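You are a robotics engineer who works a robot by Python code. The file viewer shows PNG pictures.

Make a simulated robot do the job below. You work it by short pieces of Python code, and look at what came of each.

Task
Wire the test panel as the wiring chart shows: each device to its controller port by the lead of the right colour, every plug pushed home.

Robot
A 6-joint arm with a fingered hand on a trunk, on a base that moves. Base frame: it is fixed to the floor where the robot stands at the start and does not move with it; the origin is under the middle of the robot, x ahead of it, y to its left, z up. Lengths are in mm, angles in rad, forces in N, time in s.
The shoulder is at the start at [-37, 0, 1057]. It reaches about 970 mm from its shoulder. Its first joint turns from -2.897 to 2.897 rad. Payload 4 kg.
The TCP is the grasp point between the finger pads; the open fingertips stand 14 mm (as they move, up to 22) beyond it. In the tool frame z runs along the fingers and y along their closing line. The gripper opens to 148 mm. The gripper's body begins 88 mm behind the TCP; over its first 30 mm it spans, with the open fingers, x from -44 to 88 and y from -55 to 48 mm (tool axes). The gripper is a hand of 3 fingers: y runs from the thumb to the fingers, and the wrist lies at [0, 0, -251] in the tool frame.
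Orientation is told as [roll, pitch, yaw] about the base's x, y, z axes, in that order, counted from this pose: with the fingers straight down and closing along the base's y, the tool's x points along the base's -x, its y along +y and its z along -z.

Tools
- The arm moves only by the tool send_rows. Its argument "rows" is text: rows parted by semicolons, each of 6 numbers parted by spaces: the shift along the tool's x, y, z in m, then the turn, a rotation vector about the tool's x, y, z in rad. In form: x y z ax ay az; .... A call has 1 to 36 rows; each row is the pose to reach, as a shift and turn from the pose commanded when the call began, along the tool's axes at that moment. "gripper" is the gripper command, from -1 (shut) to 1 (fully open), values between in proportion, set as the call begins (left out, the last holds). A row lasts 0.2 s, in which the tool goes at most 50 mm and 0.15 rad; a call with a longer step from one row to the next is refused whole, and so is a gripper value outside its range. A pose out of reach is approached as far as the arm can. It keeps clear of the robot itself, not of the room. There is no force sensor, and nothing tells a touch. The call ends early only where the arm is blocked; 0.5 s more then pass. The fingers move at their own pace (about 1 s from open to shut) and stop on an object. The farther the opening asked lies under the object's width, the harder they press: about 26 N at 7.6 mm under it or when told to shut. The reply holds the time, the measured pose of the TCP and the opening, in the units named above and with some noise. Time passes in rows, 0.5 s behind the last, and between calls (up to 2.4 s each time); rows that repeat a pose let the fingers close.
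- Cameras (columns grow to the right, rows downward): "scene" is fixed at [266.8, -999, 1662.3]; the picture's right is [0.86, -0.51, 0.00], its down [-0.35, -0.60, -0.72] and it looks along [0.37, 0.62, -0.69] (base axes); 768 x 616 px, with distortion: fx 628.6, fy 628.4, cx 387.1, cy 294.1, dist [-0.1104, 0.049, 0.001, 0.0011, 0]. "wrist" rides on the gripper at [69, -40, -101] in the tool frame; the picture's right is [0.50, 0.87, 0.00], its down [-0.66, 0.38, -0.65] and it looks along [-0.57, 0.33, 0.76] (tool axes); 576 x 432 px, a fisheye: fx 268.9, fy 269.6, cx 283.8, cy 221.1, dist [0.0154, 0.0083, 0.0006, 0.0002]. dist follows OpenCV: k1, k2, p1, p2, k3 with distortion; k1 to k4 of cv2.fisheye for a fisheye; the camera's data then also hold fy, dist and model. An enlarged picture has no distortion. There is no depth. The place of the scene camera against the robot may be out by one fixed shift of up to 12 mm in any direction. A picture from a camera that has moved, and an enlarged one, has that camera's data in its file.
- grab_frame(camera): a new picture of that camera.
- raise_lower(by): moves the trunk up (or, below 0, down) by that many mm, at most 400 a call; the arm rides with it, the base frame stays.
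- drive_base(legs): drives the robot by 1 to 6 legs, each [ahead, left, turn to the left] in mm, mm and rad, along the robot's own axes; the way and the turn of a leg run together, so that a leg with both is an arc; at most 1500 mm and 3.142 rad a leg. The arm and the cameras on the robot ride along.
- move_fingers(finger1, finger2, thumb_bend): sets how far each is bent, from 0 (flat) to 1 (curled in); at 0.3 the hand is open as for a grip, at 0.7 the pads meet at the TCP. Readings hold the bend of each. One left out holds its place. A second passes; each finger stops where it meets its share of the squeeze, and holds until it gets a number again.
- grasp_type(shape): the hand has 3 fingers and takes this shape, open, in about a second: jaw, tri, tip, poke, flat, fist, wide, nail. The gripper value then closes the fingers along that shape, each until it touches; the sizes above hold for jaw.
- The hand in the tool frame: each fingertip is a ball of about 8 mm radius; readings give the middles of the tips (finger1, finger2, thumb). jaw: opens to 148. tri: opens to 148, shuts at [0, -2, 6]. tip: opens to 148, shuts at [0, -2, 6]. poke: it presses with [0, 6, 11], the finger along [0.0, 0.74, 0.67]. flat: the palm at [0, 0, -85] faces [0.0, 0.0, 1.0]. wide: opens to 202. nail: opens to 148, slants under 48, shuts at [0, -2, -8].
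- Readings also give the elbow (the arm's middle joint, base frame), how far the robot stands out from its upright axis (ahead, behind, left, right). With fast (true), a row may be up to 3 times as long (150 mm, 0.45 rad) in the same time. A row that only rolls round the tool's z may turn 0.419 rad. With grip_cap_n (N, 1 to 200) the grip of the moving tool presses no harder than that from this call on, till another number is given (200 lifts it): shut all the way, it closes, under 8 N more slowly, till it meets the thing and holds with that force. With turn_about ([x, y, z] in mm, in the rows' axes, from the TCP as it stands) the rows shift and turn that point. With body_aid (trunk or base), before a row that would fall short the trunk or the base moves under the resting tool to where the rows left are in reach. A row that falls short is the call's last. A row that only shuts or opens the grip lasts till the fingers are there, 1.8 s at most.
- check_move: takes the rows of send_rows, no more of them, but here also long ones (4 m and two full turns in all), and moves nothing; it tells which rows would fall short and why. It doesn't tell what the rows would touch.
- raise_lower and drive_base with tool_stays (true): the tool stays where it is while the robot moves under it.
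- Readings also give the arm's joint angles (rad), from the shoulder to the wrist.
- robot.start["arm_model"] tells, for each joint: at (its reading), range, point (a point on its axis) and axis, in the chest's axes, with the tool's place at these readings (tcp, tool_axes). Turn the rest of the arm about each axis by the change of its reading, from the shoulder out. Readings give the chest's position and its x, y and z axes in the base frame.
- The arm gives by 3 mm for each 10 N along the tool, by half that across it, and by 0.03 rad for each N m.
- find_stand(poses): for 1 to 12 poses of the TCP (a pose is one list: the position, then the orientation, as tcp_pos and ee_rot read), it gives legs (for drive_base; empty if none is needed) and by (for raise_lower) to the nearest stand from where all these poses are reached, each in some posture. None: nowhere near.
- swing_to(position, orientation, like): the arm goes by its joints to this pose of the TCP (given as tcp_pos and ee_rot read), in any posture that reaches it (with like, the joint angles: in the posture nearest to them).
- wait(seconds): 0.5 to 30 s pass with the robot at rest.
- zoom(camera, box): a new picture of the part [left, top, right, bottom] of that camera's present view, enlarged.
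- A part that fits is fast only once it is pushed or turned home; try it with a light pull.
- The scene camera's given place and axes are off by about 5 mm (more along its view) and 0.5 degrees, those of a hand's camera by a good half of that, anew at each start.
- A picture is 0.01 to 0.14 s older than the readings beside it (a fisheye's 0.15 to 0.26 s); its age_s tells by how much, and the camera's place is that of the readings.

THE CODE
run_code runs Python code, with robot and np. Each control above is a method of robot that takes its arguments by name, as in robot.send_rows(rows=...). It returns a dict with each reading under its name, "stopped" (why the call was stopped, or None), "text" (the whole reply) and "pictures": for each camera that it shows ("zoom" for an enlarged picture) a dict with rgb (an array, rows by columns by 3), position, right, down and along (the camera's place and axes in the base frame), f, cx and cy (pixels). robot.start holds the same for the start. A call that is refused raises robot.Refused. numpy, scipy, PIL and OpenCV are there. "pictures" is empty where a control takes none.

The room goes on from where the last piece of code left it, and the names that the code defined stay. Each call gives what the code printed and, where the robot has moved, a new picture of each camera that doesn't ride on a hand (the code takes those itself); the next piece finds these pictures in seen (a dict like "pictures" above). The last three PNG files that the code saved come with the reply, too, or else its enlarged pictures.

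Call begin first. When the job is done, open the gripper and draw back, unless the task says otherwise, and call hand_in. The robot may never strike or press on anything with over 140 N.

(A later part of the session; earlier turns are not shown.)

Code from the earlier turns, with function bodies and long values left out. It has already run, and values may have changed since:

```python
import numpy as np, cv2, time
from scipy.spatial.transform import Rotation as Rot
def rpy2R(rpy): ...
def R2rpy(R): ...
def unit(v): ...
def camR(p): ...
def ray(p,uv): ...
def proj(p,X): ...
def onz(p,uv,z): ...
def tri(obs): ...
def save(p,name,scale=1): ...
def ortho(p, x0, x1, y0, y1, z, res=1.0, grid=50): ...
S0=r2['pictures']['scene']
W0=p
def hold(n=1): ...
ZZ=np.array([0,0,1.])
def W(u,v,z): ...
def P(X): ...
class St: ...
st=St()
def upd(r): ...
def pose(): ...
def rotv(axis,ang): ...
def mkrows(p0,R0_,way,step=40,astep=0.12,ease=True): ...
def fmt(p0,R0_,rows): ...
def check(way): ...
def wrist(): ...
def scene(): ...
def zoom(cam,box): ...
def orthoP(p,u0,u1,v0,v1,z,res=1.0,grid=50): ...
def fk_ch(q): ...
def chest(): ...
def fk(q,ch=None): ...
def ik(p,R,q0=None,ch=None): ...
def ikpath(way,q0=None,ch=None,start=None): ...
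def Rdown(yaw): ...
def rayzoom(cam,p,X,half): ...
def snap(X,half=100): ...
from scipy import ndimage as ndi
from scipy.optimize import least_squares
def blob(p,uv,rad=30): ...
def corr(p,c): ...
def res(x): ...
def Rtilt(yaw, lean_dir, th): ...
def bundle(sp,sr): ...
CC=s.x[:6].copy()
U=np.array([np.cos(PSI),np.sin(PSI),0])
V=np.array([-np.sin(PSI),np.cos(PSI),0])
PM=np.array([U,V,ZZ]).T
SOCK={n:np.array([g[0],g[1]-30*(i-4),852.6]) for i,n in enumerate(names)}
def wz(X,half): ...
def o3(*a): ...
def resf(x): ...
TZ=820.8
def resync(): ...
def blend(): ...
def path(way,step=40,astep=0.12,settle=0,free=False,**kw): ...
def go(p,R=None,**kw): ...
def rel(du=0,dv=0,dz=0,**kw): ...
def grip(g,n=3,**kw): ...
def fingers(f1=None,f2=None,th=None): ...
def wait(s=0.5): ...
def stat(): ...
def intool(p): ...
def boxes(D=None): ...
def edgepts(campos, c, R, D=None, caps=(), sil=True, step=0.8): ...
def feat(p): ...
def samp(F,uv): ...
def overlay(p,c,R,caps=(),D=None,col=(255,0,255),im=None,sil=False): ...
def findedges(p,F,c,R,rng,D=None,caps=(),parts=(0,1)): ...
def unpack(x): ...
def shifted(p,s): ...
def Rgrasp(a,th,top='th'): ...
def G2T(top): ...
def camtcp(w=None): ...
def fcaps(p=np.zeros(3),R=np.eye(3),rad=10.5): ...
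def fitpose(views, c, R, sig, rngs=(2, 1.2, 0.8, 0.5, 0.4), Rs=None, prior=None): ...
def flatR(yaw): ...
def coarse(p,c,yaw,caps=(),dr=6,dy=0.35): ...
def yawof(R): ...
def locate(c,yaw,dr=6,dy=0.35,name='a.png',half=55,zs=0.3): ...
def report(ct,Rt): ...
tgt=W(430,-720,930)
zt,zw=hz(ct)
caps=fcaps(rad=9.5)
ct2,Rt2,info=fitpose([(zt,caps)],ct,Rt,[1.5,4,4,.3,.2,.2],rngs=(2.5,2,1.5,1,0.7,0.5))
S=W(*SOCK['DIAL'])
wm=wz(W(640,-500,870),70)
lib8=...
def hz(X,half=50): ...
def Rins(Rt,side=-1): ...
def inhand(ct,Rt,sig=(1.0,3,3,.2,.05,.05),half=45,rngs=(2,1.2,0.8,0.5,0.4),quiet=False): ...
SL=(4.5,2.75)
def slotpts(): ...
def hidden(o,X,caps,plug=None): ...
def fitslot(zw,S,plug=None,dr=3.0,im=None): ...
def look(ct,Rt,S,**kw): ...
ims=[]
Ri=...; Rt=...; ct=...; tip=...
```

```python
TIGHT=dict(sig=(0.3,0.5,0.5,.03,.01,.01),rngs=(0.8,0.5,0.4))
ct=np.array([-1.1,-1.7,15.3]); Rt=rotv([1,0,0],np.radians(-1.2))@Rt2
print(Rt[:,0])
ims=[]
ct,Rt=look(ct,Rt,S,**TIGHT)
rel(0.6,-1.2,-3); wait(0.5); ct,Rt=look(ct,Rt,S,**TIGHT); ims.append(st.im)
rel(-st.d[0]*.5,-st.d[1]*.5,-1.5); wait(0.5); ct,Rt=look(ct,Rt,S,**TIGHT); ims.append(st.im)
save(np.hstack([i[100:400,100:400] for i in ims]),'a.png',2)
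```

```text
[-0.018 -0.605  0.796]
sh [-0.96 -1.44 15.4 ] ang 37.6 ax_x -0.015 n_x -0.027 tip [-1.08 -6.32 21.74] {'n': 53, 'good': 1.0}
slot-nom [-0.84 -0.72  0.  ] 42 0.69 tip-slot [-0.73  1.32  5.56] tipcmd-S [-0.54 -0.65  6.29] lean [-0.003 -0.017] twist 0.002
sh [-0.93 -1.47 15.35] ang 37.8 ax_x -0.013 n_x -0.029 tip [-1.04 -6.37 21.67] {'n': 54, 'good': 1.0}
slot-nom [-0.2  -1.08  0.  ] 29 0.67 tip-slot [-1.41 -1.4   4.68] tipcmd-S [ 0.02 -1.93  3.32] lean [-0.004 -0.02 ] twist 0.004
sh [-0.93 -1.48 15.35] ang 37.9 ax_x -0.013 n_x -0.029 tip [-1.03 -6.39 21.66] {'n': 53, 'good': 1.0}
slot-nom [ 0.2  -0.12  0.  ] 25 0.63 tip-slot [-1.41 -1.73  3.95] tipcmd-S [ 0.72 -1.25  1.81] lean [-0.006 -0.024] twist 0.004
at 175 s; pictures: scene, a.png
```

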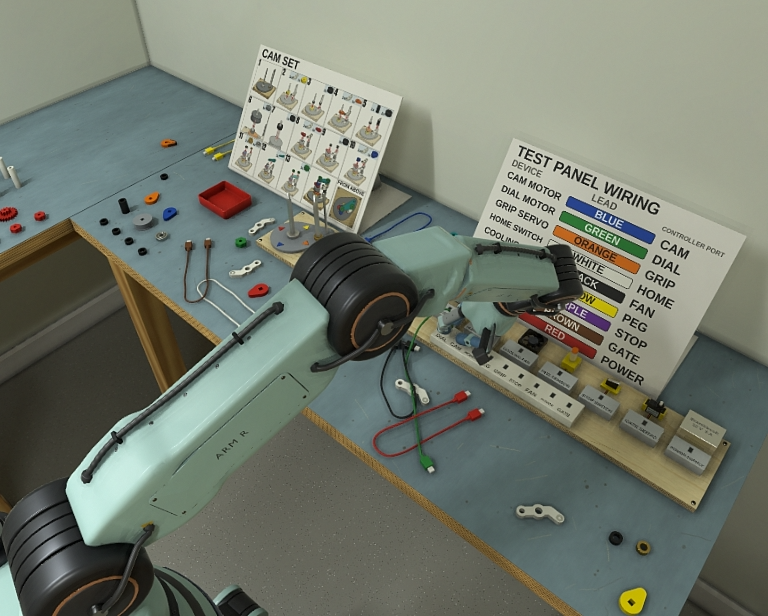

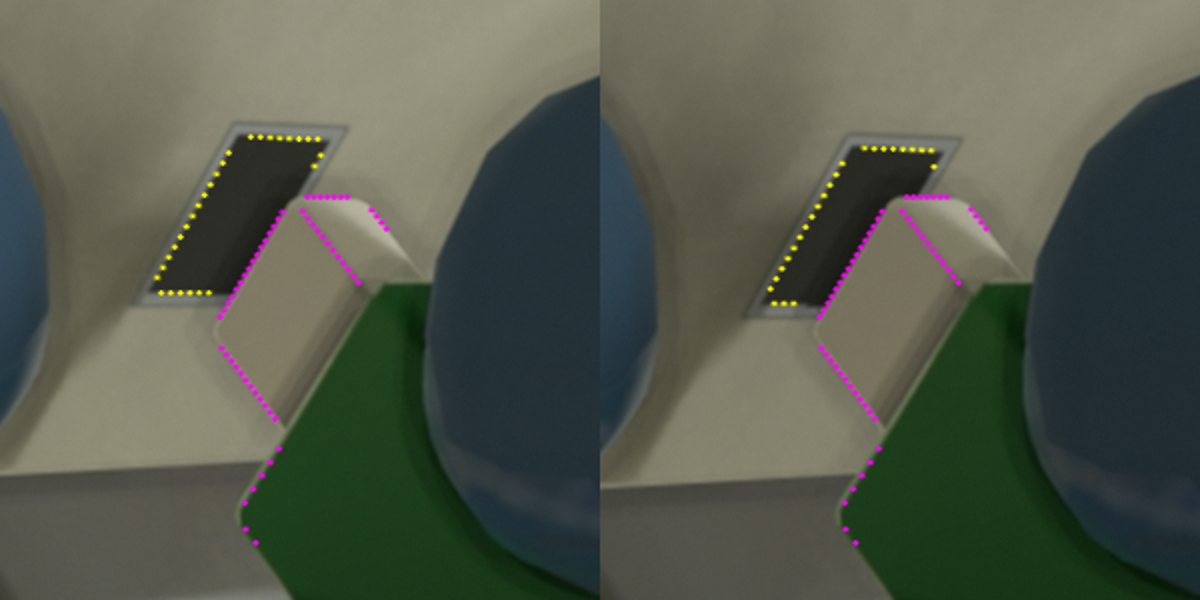

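```python
stat()
rel(dz=20,step=10); stat()
ims=[]
for b in [0.67,0.69,0.71]:
    fingers(th=b); wait(0.5); stat(); ct,Rt=inhand(ct,Rt,sig=(0.7,2,2,.2,.03,.03)); ims.append(st.im)
save(np.hstack(ims),'a.png',0.8)
```

```text
t 175.4 cmd [ 573.1 -644.5  875.6] err [-1.4 -1.9  1.5] q [ 0.23  0.85  0.    1.07  0.69  1.29 -2.06] w 14.6 bend [0.69, 0.68, 0.6] tips [[11.6, 1.3, 4.8], [-13.4, 1.9, 4.9], [-0.2, -24.8, 4.9]]
t 176.2 cmd [ 573.1 -644.5  895.6] err [ 0.9 -0.6  0.4] q [ 0.23  0.83  0.    1.06  0.68  1.32 -2.04] w 16.6 bend [0.69, 0.68, 0.59] tips [[11.6, 1.3, 4.8], [-13.4, 1.9, 4.9], [-0.1, -27.1, 6.3]]
t 177.6 cmd [ 573.1 -644.5  895.6] err [ 0.9 -0.6  0.1] q [ 0.23  0.83  0.    1.06  0.68  1.32 -2.04] w 5.1 bend [0.69, 0.68, 0.67] tips [[11.6, 1.3, 4.8], [-13.4, 1.9, 4.9], [0.0, -14.3, 6.9]]
sh [-0.86 -1.61 15.15] ang 37.2 ax_x -0.022 n_x -0.016 tip [-1.03 -6.44 21.52] {'n': 21, 'good': 1.0}
t 179.0 cmd [ 573.1 -644.5  895.6] err [ 0.9 -0.6  0.1] q [ 0.23  0.83  0.    1.06  0.68  1.32 -2.04] w 2.3 bend [0.69, 0.68, 0.69] tips [[11.6, 1.3, 4.8], [-13.4, 1.9, 4.9], [0.0, -10.2, 5.7]]
sh [-0.69 -1.74 14.84] ang 36.7 ax_x -0.025 n_x -0.003 tip [-0.89 -6.52 21.26] {'n': 22, 'good': 1.0}
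t 180.4 cmd [ 573.1 -644.5  895.6] err [ 0.9 -0.6  0.1] q [ 0.23  0.83  0.    1.06  0.68  1.32 -2.04] w 0.0 bend [0.68, 0.68, 0.71] tips [[11.7, 2.9, 4.6], [-13.1, 3.3, 5.0], [-0.3, -5.4, 4.3]]
sh [-0.63  0.37 15.25] ang 32.4 ax_x -0.027 n_x -0.001 tip [-0.85 -3.91 22.  ] {'n': 26, 'good': 0.88}
at 180 s; pictures: scene, a.png
```

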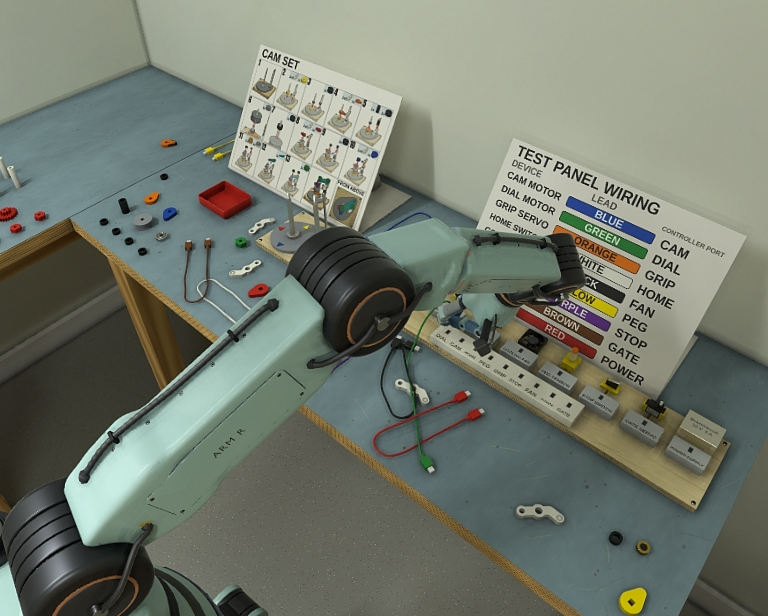

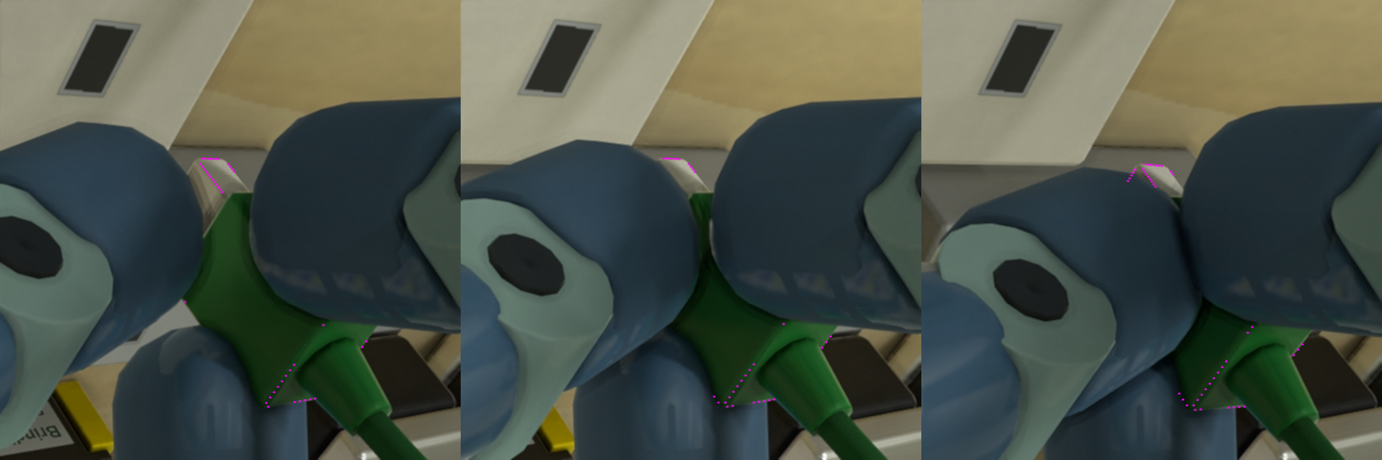

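```python
fingers(th=0.58); wait(0.5); ct,Rt=inhand(ct,Rt,sig=(0.7,2,2,.2,.03,.03))
Rflat=flatR(-1.62)@Rt.T
cdown=W(400,-775,TZ+5)
path([(st.cmd[0]+W(0,0,20),st.cmd[1]),(W(430,-720,940),st.cmd[1]),(cdown+ZZ*50-Rflat@ct,Rflat)],step=25,astep=0.1)
ct,Rt=inhand(ct,Rt,sig=(0.7,2,2,.2,.03,.03)); Rflat=flatR(-1.62)@Rt.T
go(cdown+ZZ*2.5-Rflat@ct,Rflat,step=10); stat()
i1=wz(cdown,70)['rgb']
fingers(0.62,0.62); stat()
i2=wz(cdown,70)['rgb']
rel(dz=30,step=10)
save(np.hstack([i1,i2]),'a.png',0.7)
ims=[]
fingers(0.5,0.5)
for b in [0.9,1.0]:
    fingers(th=b); wait(0.5); stat(); ims.append(wrist()['rgb'])
save(np.hstack(ims),'b.png')
save(rayzoom('scene',scene(),W(420,-720,850),90),'c.png')
```

```text
sh [-0.9  -0.77 15.39] ang 37.4 ax_x -0.018 n_x -0.021 tip [-1.04 -5.64 21.74] {'n': 56, 'good': 0.96}
sh [-0.88 -0.53 15.8 ] ang 36.4 ax_x -0.006 n_x -0.025 tip [-0.93 -5.28 22.23] {'n': 52, 'good': 1.0}
t 188.6 cmd [ 399.6 -761.9  837.2] err [ 0.5 -1.5  0.1] q [-0.18  0.65  0.    1.87 -1.12  1.11 -0.45] w 21.0 bend [0.69, 0.68, 0.57] tips [[11.7, 2.9, 4.6], [-11.4, 3.3, 5.2], [-0.1, -31.2, 6.6]]
t 190.0 cmd [ 399.6 -761.9  837.2] err [-0.7  0.5  1. ] q [-0.18  0.65  0.    1.87 -1.11  1.11 -0.46] w 30.7 bend [0.61, 0.63, 0.57] tips [[22.8, 8.0, 5.3], [-20.2, 7.4, 5.2], [-0.1, -31.2, 6.6]]
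t 195.5 cmd [ 399.6 -761.9  867.2] err [ 1.3 -1.5  0.2] q [-0.18  0.59  0.    1.89 -1.09  1.13 -0.5 ] w 35.0 bend [0.5, 0.5, 0.94] tips [[38.3, 23.7, 5.9], [-38.1, 22.2, 6.1], [-0.3, 21.2, -25.2]]
t 196.9 cmd [ 399.6 -761.9  867.2] err [ 1.3 -1.5  0.2] q [-0.18  0.59  0.    1.89 -1.09  1.13 -0.5 ] w 44.4 bend [0.5, 0.5, 1.0] tips [[38.3, 23.7, 5.9], [-38.1, 22.2, 6.1], [-0.6, 28.0, -38.9]]
at 197 s; pictures: scene, a.png, b.png, c.png
```

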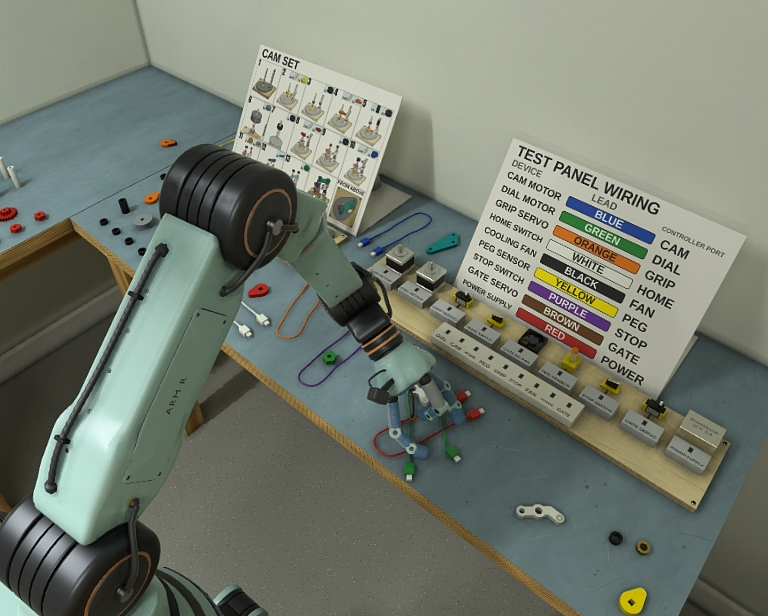

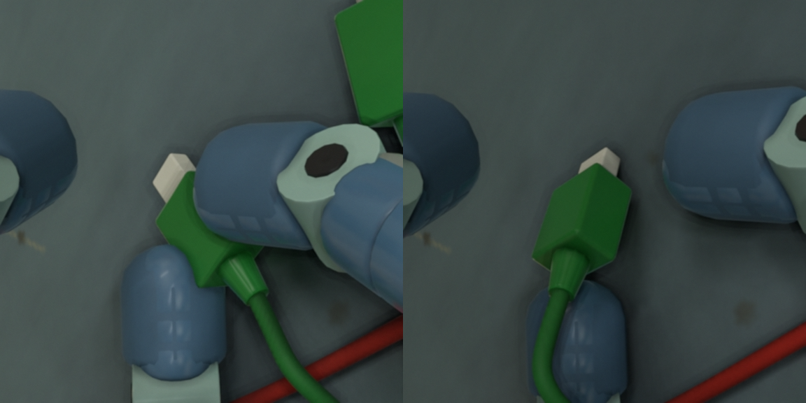

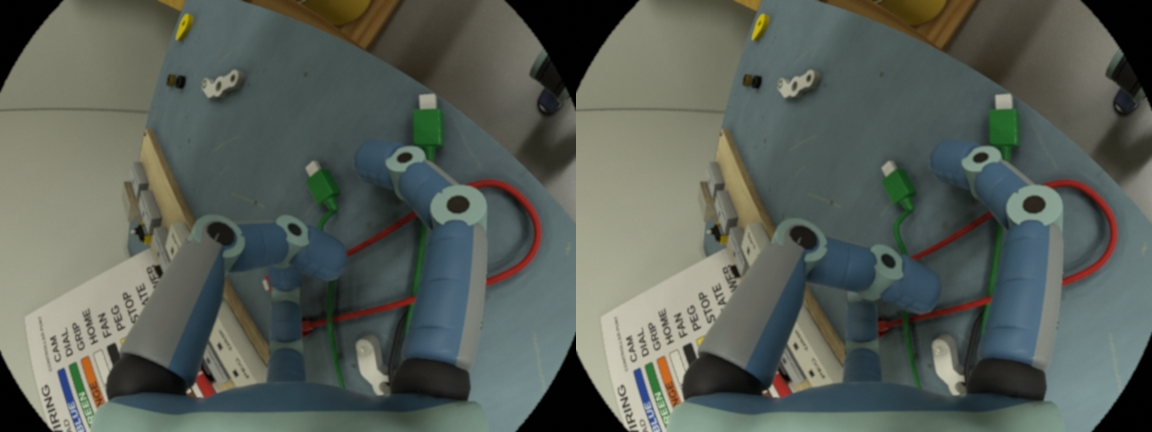

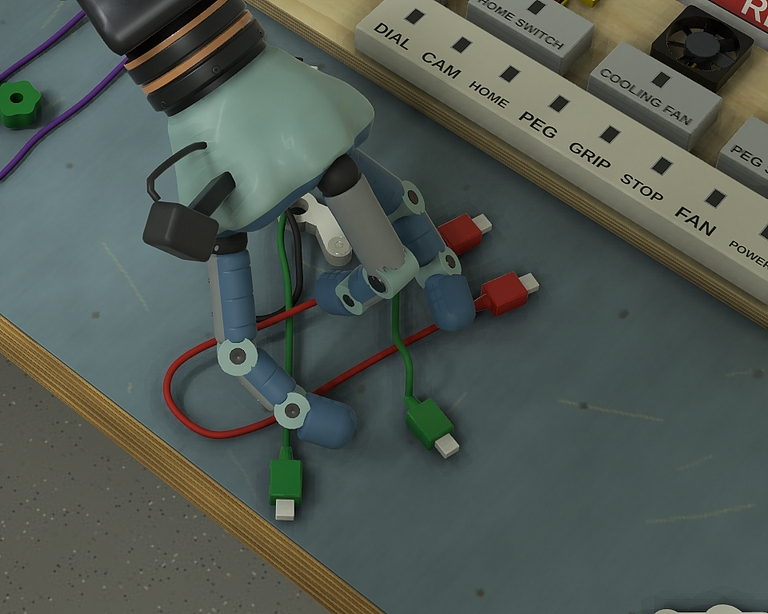

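```python
lib9=r'''
FN={'th':('finger1','finger2','thumb_bend'),'f1':('finger2','thumb_bend','finger1'),'f2':('thumb_bend','finger1','finger2')}
def pinch(b,top='th',t=None):
    k={FN[top][0]:b,FN[top][1]:b} if b is not None else {}
    if t is not None: k[FN[top][2]]=t
    return upd(robot.move_fingers(**k))
def fcaps(p=np.zeros(3),R=np.eye(3),rad=10.5):
    out=[]
    for i,(t,b) in enumerate(zip(st.r['fingertips'],st.r['bend'])):
        t=np.array(t,float); rd=[np.array([.866,.5,0]),np.array([-.866,.5,0]),np.array([0,-1.,0])][i]
        if b>0.85: h3=t+rd*17+[0,0,4]; h2=h3+rd*31+[0,0,-3]
        else: h3=t+rd*11.5+[0,0,-13]; h2=h3+rd*18+[0,0,-26]
        t=t+unit(h3-t)*(rad-7)
        out+=[(p+R@t,p+R@h3,rad),(p+R@h3,p+R@h2,rad)]
    return out
MID=np.array([0,8.7,6])
def pickpose(c,yaw,th,top,back=13.5):
    a=flatR(yaw)[:,0]; R=Rgrasp(a,np.radians(th),top); pin=c-back*a; pin[2]=c[2]+3
    return pin-R@(G2T(top)@MID),R
def hover(c,yaw,th=56,top='th',h=25,dr=6,dy=0.35,step=30):
    p,R=pickpose(c,yaw,th,top); go(p+ZZ*h,R,step=step,free=True); wait(0.5)
    return locate(c,yaw,dr,dy)
def pick(c,yaw,th=56,top='th',back=13.5,lift=25,press=1.5):
    p,R=pickpose(c,yaw,th,top,back)
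    go(p+ZZ*16,R,step=15); pinch(0.625,top); 
    pm,_=camtcp(); e=(pm-st.cmd[0])*0.6; e[2]=0; p=p-e
    go(p+ZZ*1.0,R,step=6); pinch(0.65,top)
    go(p-ZZ*press,R,step=6); pinch(0.75,top); wait(0.5); 
    ct=R.T@(c-p-e)+G2T(top)@np.array([0,-5,-1.5]); Rt=R.T@flatR(yaw)
    rel(dz=lift,step=8); wait(0.5); stat()
    Rg=G2T(top)
    ct,Rt=inhand(ct,Rt,sig=(1.5,3,3,.2,.1,.1),rngs=(2.5,2,1.5,1,0.7,0.5,0.4),top=top); pinchinfo(ct,Rt,top)
    return ct,Rt
def pinchinfo(ct,Rt,top='th'):
    idx={'th':(0,1),'f1':(1,2),'f2':(2,0)}[top]; T=np.array(st.r['fingertips'])[list(idx)]
    print('tips in plug frame',((T-ct)@Rt).round(1).tolist())
def inhand(ct,Rt,sig=(1.0,3,3,.2,.05,.05),half=45,rngs=(2,1.2,0.8,0.5,0.4),quiet=False,top='th'):
    zt,zw=hz(ct-3*Rt[:,0],half); caps=fcaps(rad=10); Rg=G2T(top)
    c2,R2,info=fitpose([(zt,caps)],ct,Rt,sig,rngs=rngs,Rs=Rg)
    st.im=overlay(zt,c2,R2,caps); st.zt=zt; st.zw=zw; st.info=info
    cg=Rg.T@c2; RG=Rg.T@R2
    if not quiet: print('sh',cg.round(2),'ang',round(np.degrees(np.arctan2(-RG[1,0],RG[2,0])),1),'ax_x',RG[0,0].round(3),'n_x',RG[0,2].round(3),'tip',(cg+8*RG[:,0]).round(2),info)
    return c2,R2
'''
open('lib9.py','w').write(lib9); exec(lib9)
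pinch(0.56)
c,yaw=hover(W(398,-774,TZ+5),-1.55,dr=8,dy=0.4)
```

```text
plug [ 398.5 -778.4  825.7] -1.759 {'n': 118, 'good': 0.47}
at 199 s; pictures: scene, a.png
```

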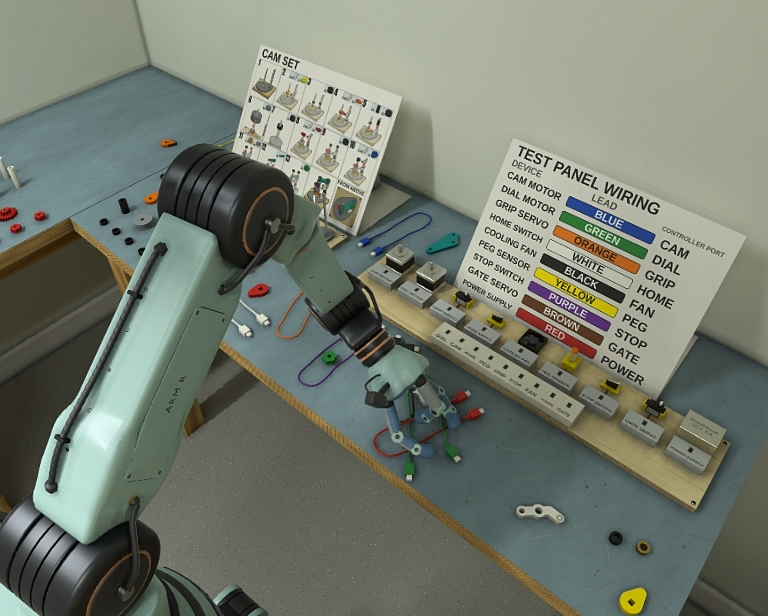

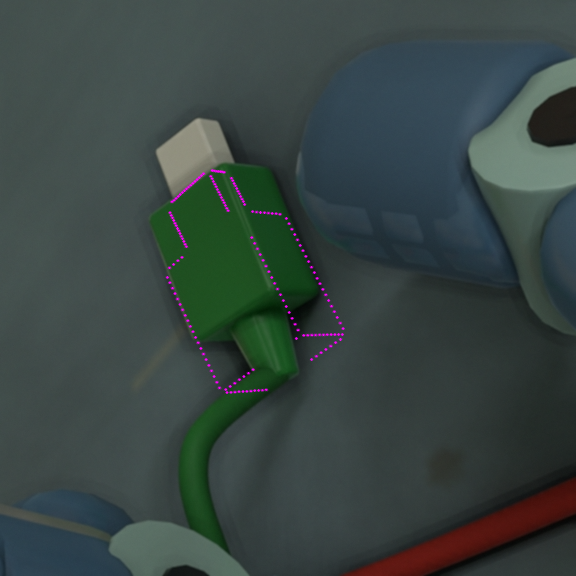

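```python
src=open('lib7.py').read().replace("st.im=im\n","st.im=im; st.info=info\n"); open('lib7.py','w').write(src)
exec(src[src.index('def locate'):])
c,yaw=hover(W(398,-786,TZ+5),-1.76,dr=6,dy=0.3)
i1=st.im
if st.info['good']>0.85:
    ct,Rt=pick(c,yaw)
    save(np.hstack([i1,st.im]),'a.png')
```

```text
plug [ 395.6 -786.3  825.8] -1.865 {'n': 110, 'good': 0.99}
t 208.6 cmd [ 400.5 -772.7  862.9] err [ 0.3 -1.   1.1] q [-0.14  0.69  0.    1.69 -0.92  1.3  -0.54] w 37.4 bend [0.73, 0.72, 1.0] tips [[4.1, -3.4, 0.2], [-5.7, -0.8, 2.6], [0.4, 27.7, -40.3]]
sh [-1.29 -0.35 14.13] ang 52.1 ax_x 0.074 n_x -0.029 tip [-0.7  -6.64 19.03] {'n': 26, 'good': 0.88}
tips in plug frame [[-5.7, -6.2, 12.7], [-7.0, 3.6, 9.5]]
at 209 s; pictures: scene, a.png
```

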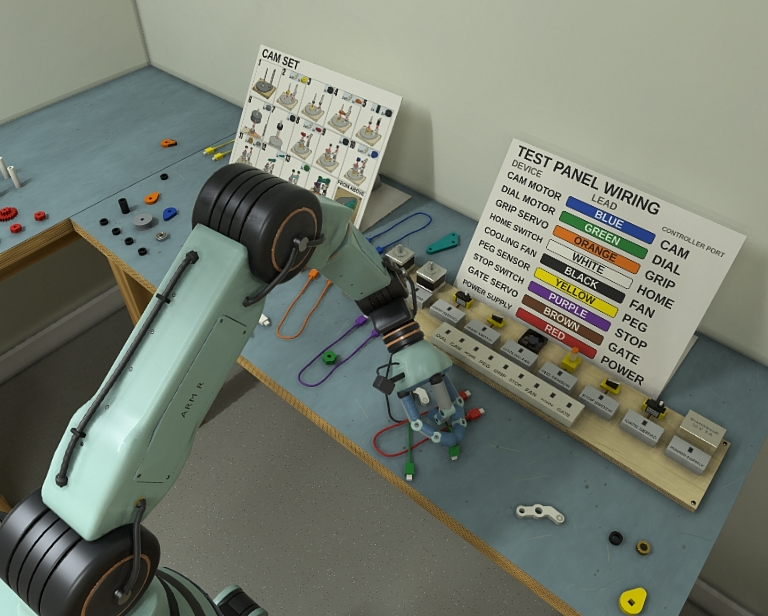

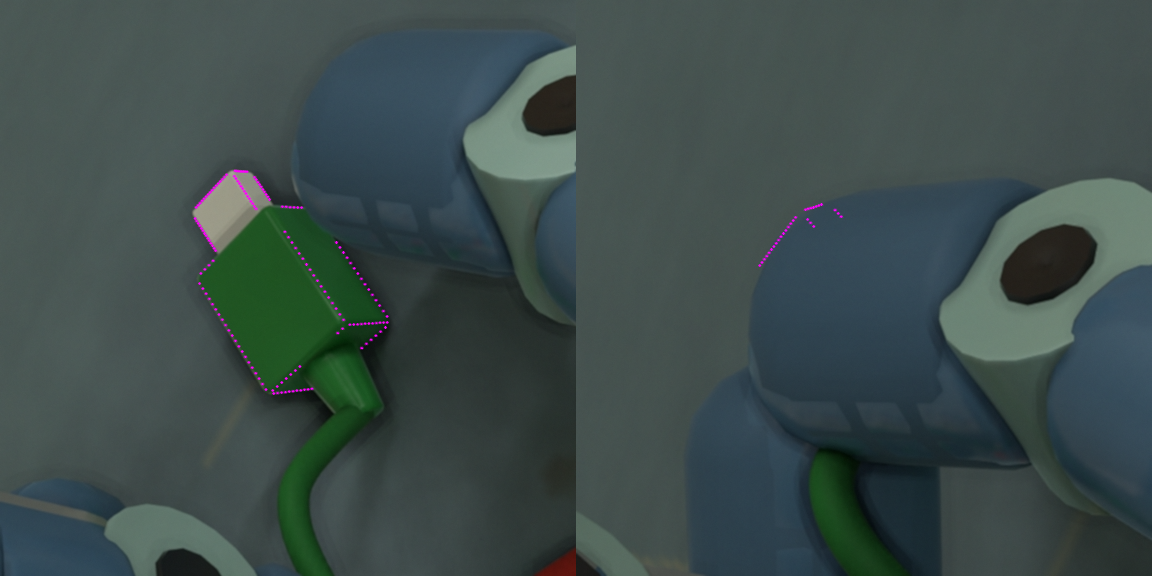

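```python
save(rayzoom('scene',scene(),W(400,-780,840),35),'b.png')
```

```text
at 209 s; pictures: b.png
```

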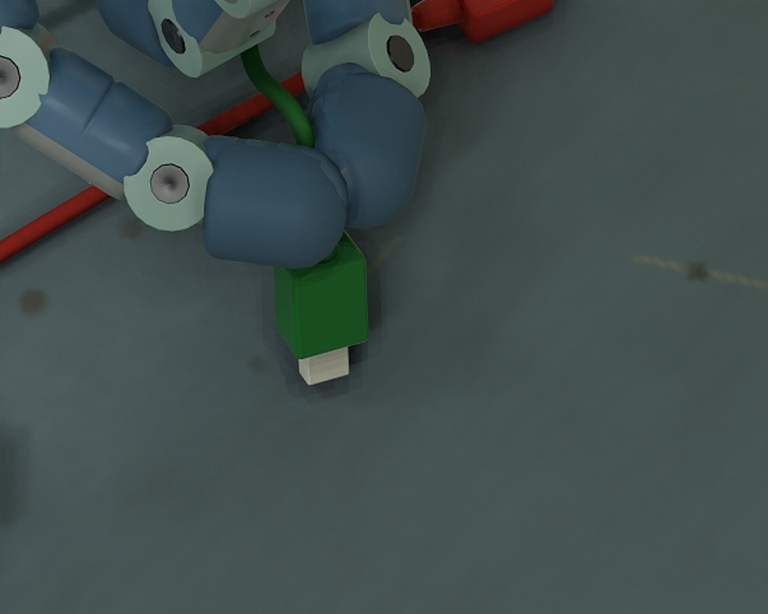

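```python
a=flatR(yaw)[:,0]
go(st.cmd[0]-a*12-ZZ*15,step=5); pinch(0.56); wait(0.5)
rel(dz=20,step=10)
z=wz(W(398,-780,TZ+5),70); save(orthoP(z,360,440,-820,-740,TZ+7,res=0.16,grid=10),'a.png')
save(rayzoom('scene',scene(),W(400,-780,840),35),'b.png')
```

```text
at 213 s; pictures: scene, a.png, b.png
```

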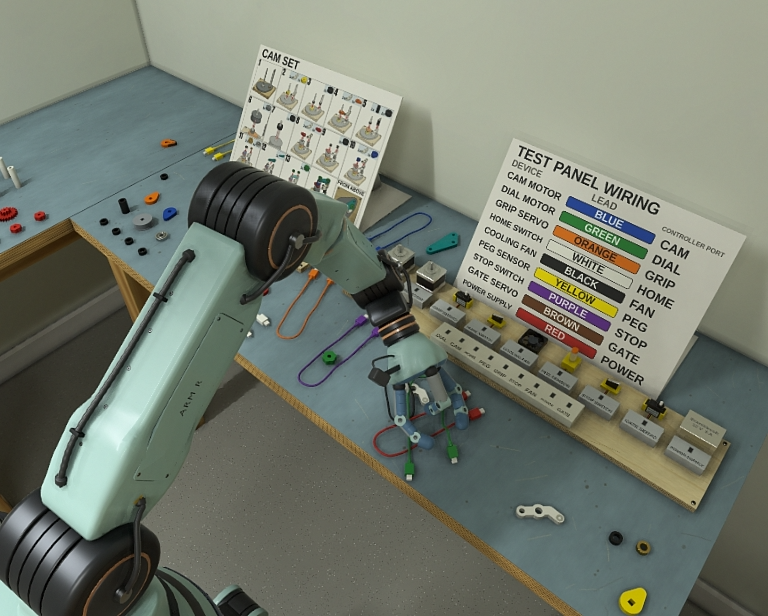

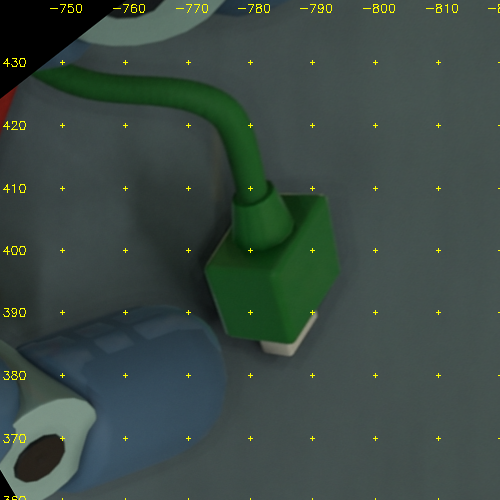

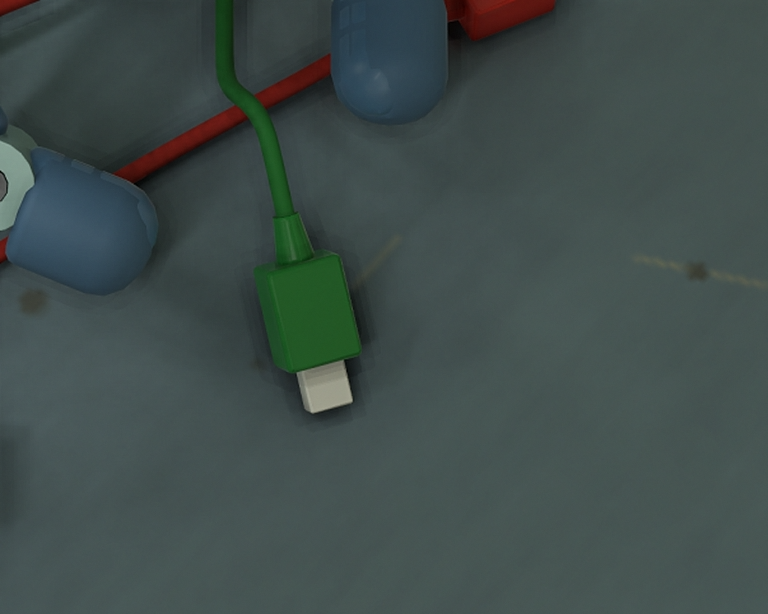

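```python
so=[]
for k in ['CAM','PEG','STOP','GATE','dHOME','dFAN','dPEG','dSTOP','dGATE','dPOWER','dGRIP','dDIAL','dCAM']:
    X=W(*SOCK[k]); z=rayzoom('scene',S0,X,50); uv=proj(z,X)
    g=ndi.gaussian_filter(z['rgb'].astype(float).mean(2),3)
    if k=='CAM': 
        save(z,'a.png'); print(uv)
    so.append((k,X,z,uv))
ims=[]
for k,X,z,uv in so:
    im=z['rgb'].copy(); cv2.drawMarker(im,tuple(int(a) for a in uv),(255,0,255),0,9,1); u,v=int(uv[0]),int(uv[1]); ims.append(im[v-70:v+70,u-70:u+70])
save(np.vstack([np.hstack(ims[:7]),np.hstack(ims[7:]+[ims[0]*0])]),'a.png')
```

```text
[379.965 306.016]
at 213 s; pictures: a.png
```

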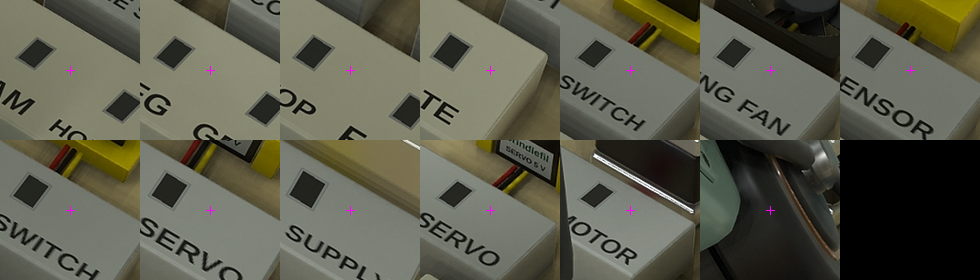

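```python
sob=[(X,z,blob(z,uv+[-35,-18])[0]) for k,X,z,uv in so if k!='dCAM']
zs_=rayzoom('scene',S0,W(400,-780,840),35)
def rs(c): return np.r_[np.concatenate([(proj(corr(z,c),X)-uv)/0.5 for X,z,uv in sob]),c[:3]/9,c[3:]/0.8]
s=least_squares(rs,np.zeros(6)); CS=s.x; print(CS, s.fun[:-6].reshape(-1,2).round(1).T)
SC=corr(S0,CS)
def sz(X,half=40):
    uv=proj(SC,X); return corr(zoom('scene',[uv[0]-half*1.25,uv[1]-half,uv[0]+half*1.25,uv[1]+half]),CS)
zs=sz(W(392,-782,828),22); zw=wz(W(392,-782,828),45)
save(np.hstack([zs['rgb'][:576],zw['rgb']]),'a.png')
```

```text
[ 4.306  2.06  -1.551 -0.235  0.507  0.037] [[ 0.1  0.2 -0.3  0.   0.4  0.  -0.2 -0.1 -0.2  0.3  0.  -0.2]
 [-0.4  0.4  0.1 -0.2  0.1  0.1  0.2 -0.1  0.3 -0.3 -0.2 -0.1]]
at 213 s; pictures: a.png
```

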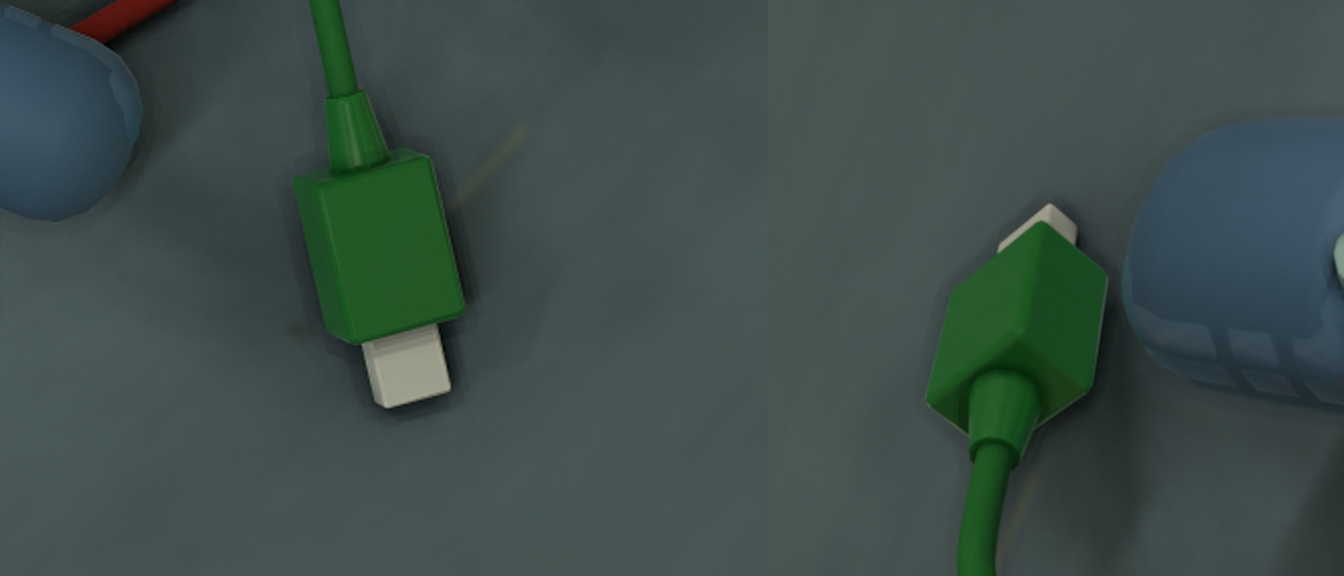

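```python
def fromends(A,B,roll=0):
    # A cone end, B tongue end
    a=unit(B-A); w=unit(np.cross(ZZ,a)); R=np.array([a,w,np.cross(a,w)]).T@rotv([1,0,0],roll)
    return (B-8*a+A+26*a)/2,R
def ypr(R):
    Rw=PM.T@R; return np.round(Rot.from_matrix(Rw).as_euler('ZYX'),3)
A,r1=tri([(zs,(347,96)),(zw,(225,452))]); B,r2=tri([(zs,(413,392)),(zw,(272,235))]); print(P(A),P(B),r1,r2,np.linalg.norm(A-B))
c,Rp=fromends(A,B)
c,Rp,info=fitpose([(zw,[])],c,Rp,[1,1,1,.2,.2,.2]); print(P(c),ypr(Rp),info)
c2,Rp2,info=fitpose([(zs,[])],c,Rp,[1,1,1,.1,.1,.1]); print(P(c2),ypr(Rp2),info)
save(np.hstack([overlay(zs,c2,Rp2)[:576],overlay(zw,c,Rp)]),'a.png',0.8)
```

```text
[ 402.318 -768.65   844.288] [ 388.169 -789.831  823.32 ] [0.28 0.28] [0.61 0.61] 32.993190555087956
[ 390.937 -784.451  828.535] [-2.138  0.689  0.024] {'n': 96, 'good': 0.99}
[ 391.944 -784.945  827.829] [-2.133  0.693  0.032] {'n': 129, 'good': 1.0}
at 213 s; pictures: a.png
```

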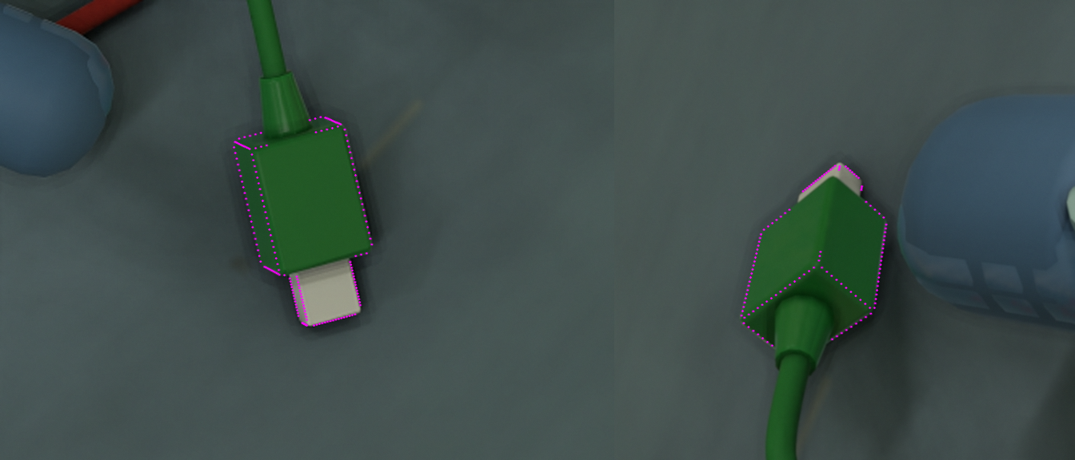

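```python
def gpose(c,Rp,rel_ang,top='th',back=11,n=0):
    R=Rp@Rgrasp(np.array([1.,0,0]),np.radians(90-rel_ang),top); pin=c+Rp@np.array([-back,0,n])
    return pin-R@(G2T(top)@MID),R
c=(c+c2)/2
p,R=gpose(c,Rp,30,back=12,n=-0.5)
rel(dz=20); go(p+ZZ*40,R,free=True); go(p+ZZ*20,R,step=10); wait(0.5)
zw=wz(c,50); pp,RR=camtcp(zw); caps=fcaps(pp,RR)
c,Rp,info=fitpose([(zw,caps)],c,Rp,[.7,.7,.7,.05,.05,.05]); print(P(c),ypr(Rp),info)
p,R=gpose(c,Rp,30,back=12,n=-0.5); pinch(0.6); go(p,R,step=6); wait(0.5); stat()
ct=R.T@(c-p); Rt=R.T@Rp; ims=[]
for b in [0.63,0.655,0.675,0.695,0.715]:
    pinch(b); wait(0.5); print(b,st.r['fingertips'][:2],st.r['bend']); ct,Rt=inhand(ct,Rt,sig=(1.5,2,2,.1,.1,.1)); pinchinfo(ct,Rt); ims.append(st.im)
save(np.vstack([np.hstack(ims[:3]),np.hstack(ims[3:]+[ims[0]*0])]),'a.png',0.7)
```

```text
[ 392.383 -784.777  826.553] [-2.14   0.679  0.005] {'n': 113, 'good': 1.0}
t 218.9 cmd [ 394.3 -781.6  842.4] err [ 0.8 -0.7  0.2] q [ 0.12  0.51  0.    1.78 -0.41  0.88 -0.83] w 37.3 bend [0.6, 0.6, 0.99] tips [[22.4, 13.2, 5.9], [-22.5, 13.0, 6.5], [0.0, 27.5, -40.0]]
0.63 [[18.3, 11.4, 6.0], [-18.5, 9.6, 6.3]] [0.63, 0.63, 0.99]
sh [-0.09  3.36 15.67] ang 30.5 ax_x 0.011 n_x -0.018 tip [-0.   -0.7  22.57] {'n': 113, 'good': 0.97}
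tips in plug frame [[-12.2, -18.5, -2.3], [-11.5, 18.3, -0.3]]
0.655 [[15.0, 9.0, 6.2], [-14.7, 9.0, 5.5]] [0.65, 0.65, 0.99]
sh [-0.53  3.14 15.72] ang 29.8 ax_x 0.047 n_x -0.016 tip [-0.15 -0.84 22.65] {'n': 83, 'good': 1.0}
tips in plug frame [[-10.4, -16.0, -0.6], [-12.4, 13.6, 0.2]]
0.675 [[12.1, 5.5, 6.5], [-12.9, 7.3, 6.6]] [0.66, 0.66, 1.0]
sh [-2.46  3.67 15.51] ang 14.2 ax_x -0.187 n_x 0.036 tip [-3.96  1.73 23.13] {'n': 59, 'good': 0.61}
tips in plug frame [[-11.8, -12.6, 0.9], [-7.4, 12.0, -1.8]]
0.695 [[15.5, 9.1, 9.6], [-9.5, 3.6, 7.1]] [0.64, 0.68, 1.0]
sh [-2.89  2.6  15.1 ] ang 17.6 ax_x -0.263 n_x 0.157 tip [-5.    0.27 22.45] {'n': 70, 'good': 0.54}
tips in plug frame [[-11.8, -16.4, -1.9], [-5.9, 8.6, 0.1]]
0.715 [[18.0, -2.0, 7.0], [-3.2, 11.4, 4.6]] [0.66, 0.7, 1.0]
sh [-1.97  3.31 15.58] ang 19.8 ax_x -0.242 n_x 0.157 tip [-3.91  0.68 22.88] {'n': 58, 'good': 0.47}
tips in plug frame [[-10.9, -16.3, 10.7], [-12.4, 3.7, -4.6]]
at 227 s; pictures: scene, a.png
```

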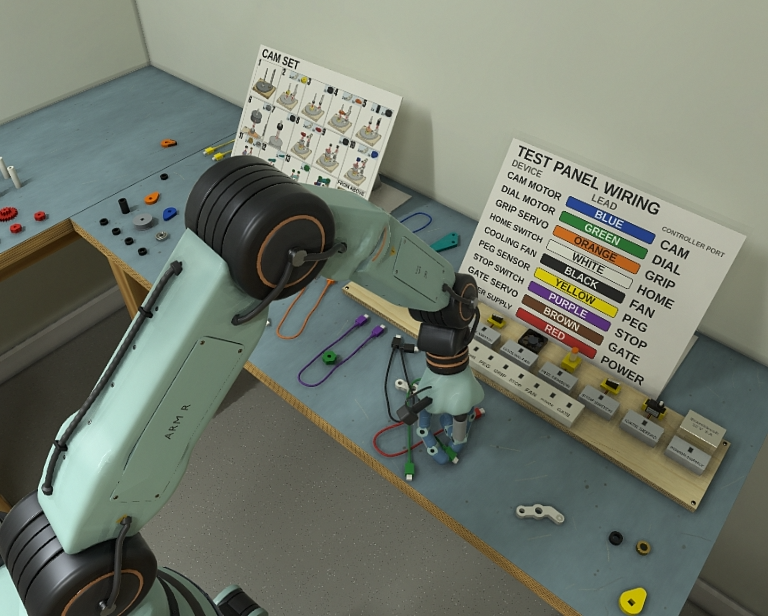

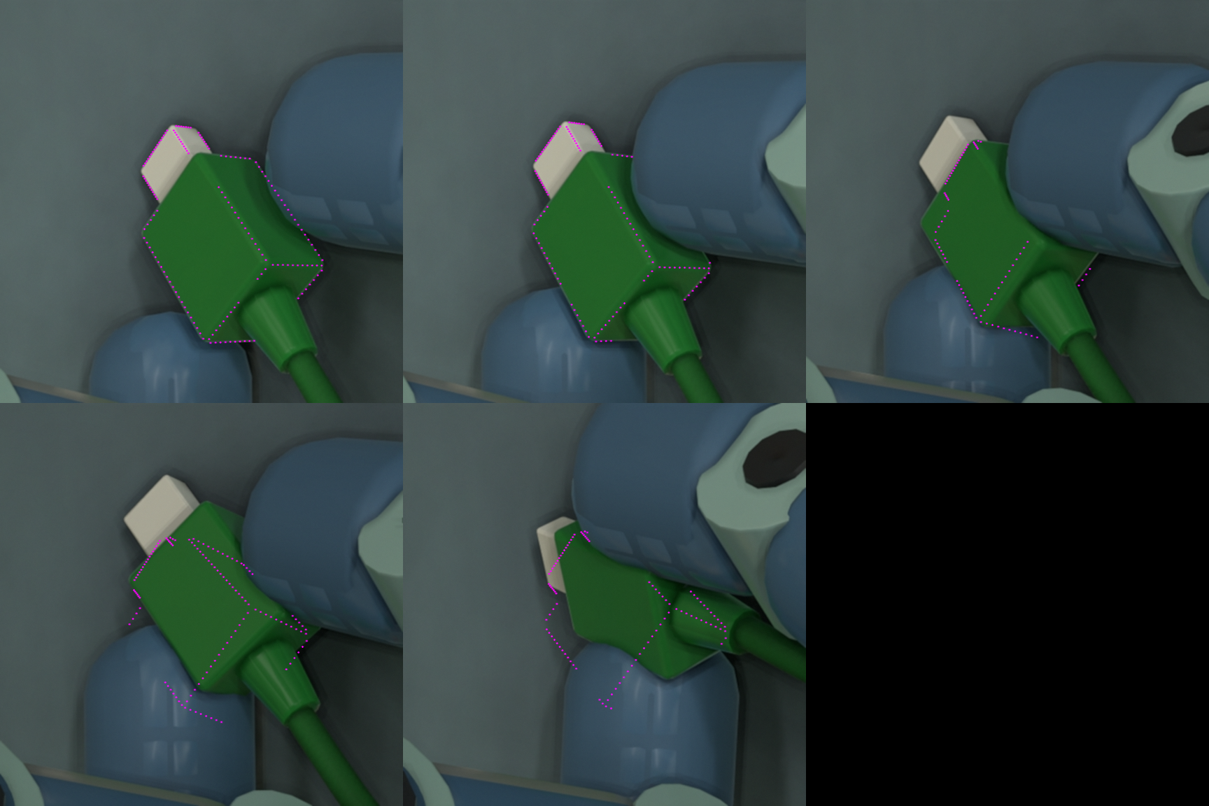

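```python
for i in range(3): wait(0.5); print(st.r['fingertips'][:2],st.r['bend'])
r=upd(robot.send_rows(rows=hold(2),grip_cap_n=8)); print(r['fingertips'][:2],r['bend'],r['shape'])
wait(1); print(st.r['fingertips'][:2],st.r['bend'])
i1=hz(np.array([0,3,10.]))[0]['rgb']
pinch(0.75); print(st.r['fingertips'][:2],st.r['bend'])
for i in range(3): wait(0.5); print(st.r['fingertips'][:2],st.r['bend'])
i2=hz(np.array([0,3,10.]))[0]['rgb']
save(np.hstack([i1,i2]),'a.png',0.7)
```

```text
[[18.0, -2.0, 7.0], [-3.2, 11.4, 4.6]] [0.66, 0.7, 1.0]
[[18.0, -2.0, 7.0], [-3.2, 11.4, 4.6]] [0.66, 0.7, 1.0]
[[18.0, -2.0, 7.0], [-3.2, 11.4, 4.6]] [0.66, 0.7, 1.0]
[[15.6, -3.1, 8.4], [-5.8, 10.8, 7.3]] [0.67, 0.68, 1.0] fingers
[[15.7, -2.2, 6.5], [-5.5, 11.1, 6.9]] [0.67, 0.68, 1.0]
[[15.0, -4.2, 6.4], [-9.5, 9.9, 6.9]] [0.68, 0.68, 1.0]
[[15.0, -4.2, 6.4], [-9.5, 9.9, 6.9]] [0.68, 0.68, 1.0]
[[15.0, -4.2, 6.4], [-9.5, 9.9, 6.9]] [0.68, 0.68, 1.0]
[[15.0, -4.2, 6.4], [-9.5, 9.9, 6.9]] [0.68, 0.68, 1.0]
at 233 s; pictures: scene, a.png
```

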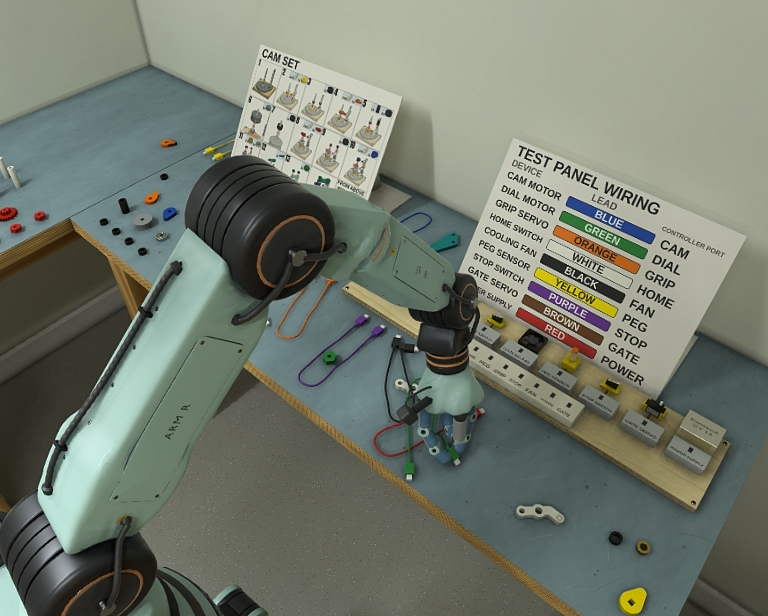

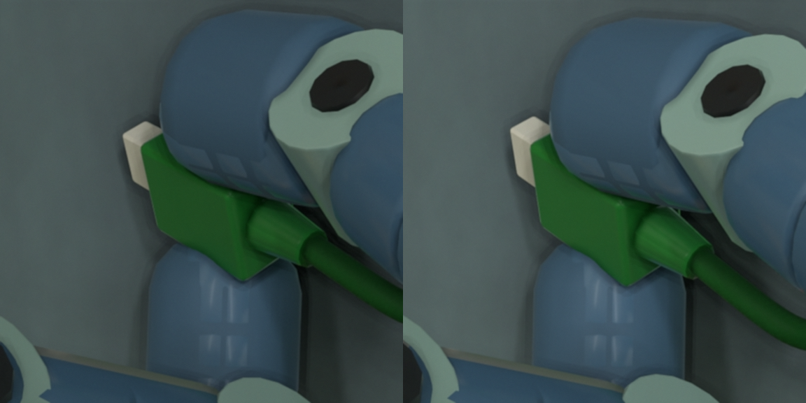

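```python
pinch(0.58); wait(0.5); print(st.r['fingertips'])
rel(dz=45,step=10)
for cap in [3,6,10,16,200]:
    upd(robot.send_rows(rows=hold(1),grip_cap_n=cap)); pinch(0.62); pinch(0.66); pinch(0.78); a1=st.r['fingertips'][:2]; wait(1.5); print(cap,a1,st.r['fingertips'][:2],st.r['bend'])
pinch(0.56); wait(0.5); print(st.r['fingertips'])
zs=sz(W(392,-782,828),22); zw=wz(W(392,-782,828),40)
save(np.hstack([zs['rgb'][:576],zw['rgb']]),'a.png',0.6)
```

```text
[[19.3, 11.3, 6.1], [-20.6, 11.4, 5.7], [0.2, 26.7, -42.7]]
3 [[10.7, 6.0, 4.1], [-11.0, 5.7, 4.8]] [[6.0, 3.2, 0.1], [-7.0, 3.4, 0.2]] [0.72, 0.72, 0.99]
6 [[6.1, 1.7, 0.8], [-6.0, 1.7, 0.4]] [[6.1, 1.7, 0.8], [-6.0, 1.7, 0.4]] [0.72, 0.72, 1.0]
10 [[6.8, 0.6, 1.8], [-6.1, 1.0, 2.3]] [[6.3, -0.3, 2.1], [-6.1, 1.0, 2.3]] [0.72, 0.72, 1.0]
16 [[5.5, -1.4, 0.5], [-5.8, -1.1, 1.1]] [[5.1, -2.7, 0.7], [-5.8, -1.1, 1.1]] [0.73, 0.73, 1.0]
200 [[6.2, -0.8, 0.3], [-5.6, -0.5, 0.4]] [[6.2, -0.8, 0.3], [-5.6, -0.5, 0.4]] [0.73, 0.73, 1.0]
[[29.5, 16.2, 6.0], [-28.3, 17.4, 5.7], [0.5, 27.9, -37.9]]
at 267 s; pictures: scene, a.png
```

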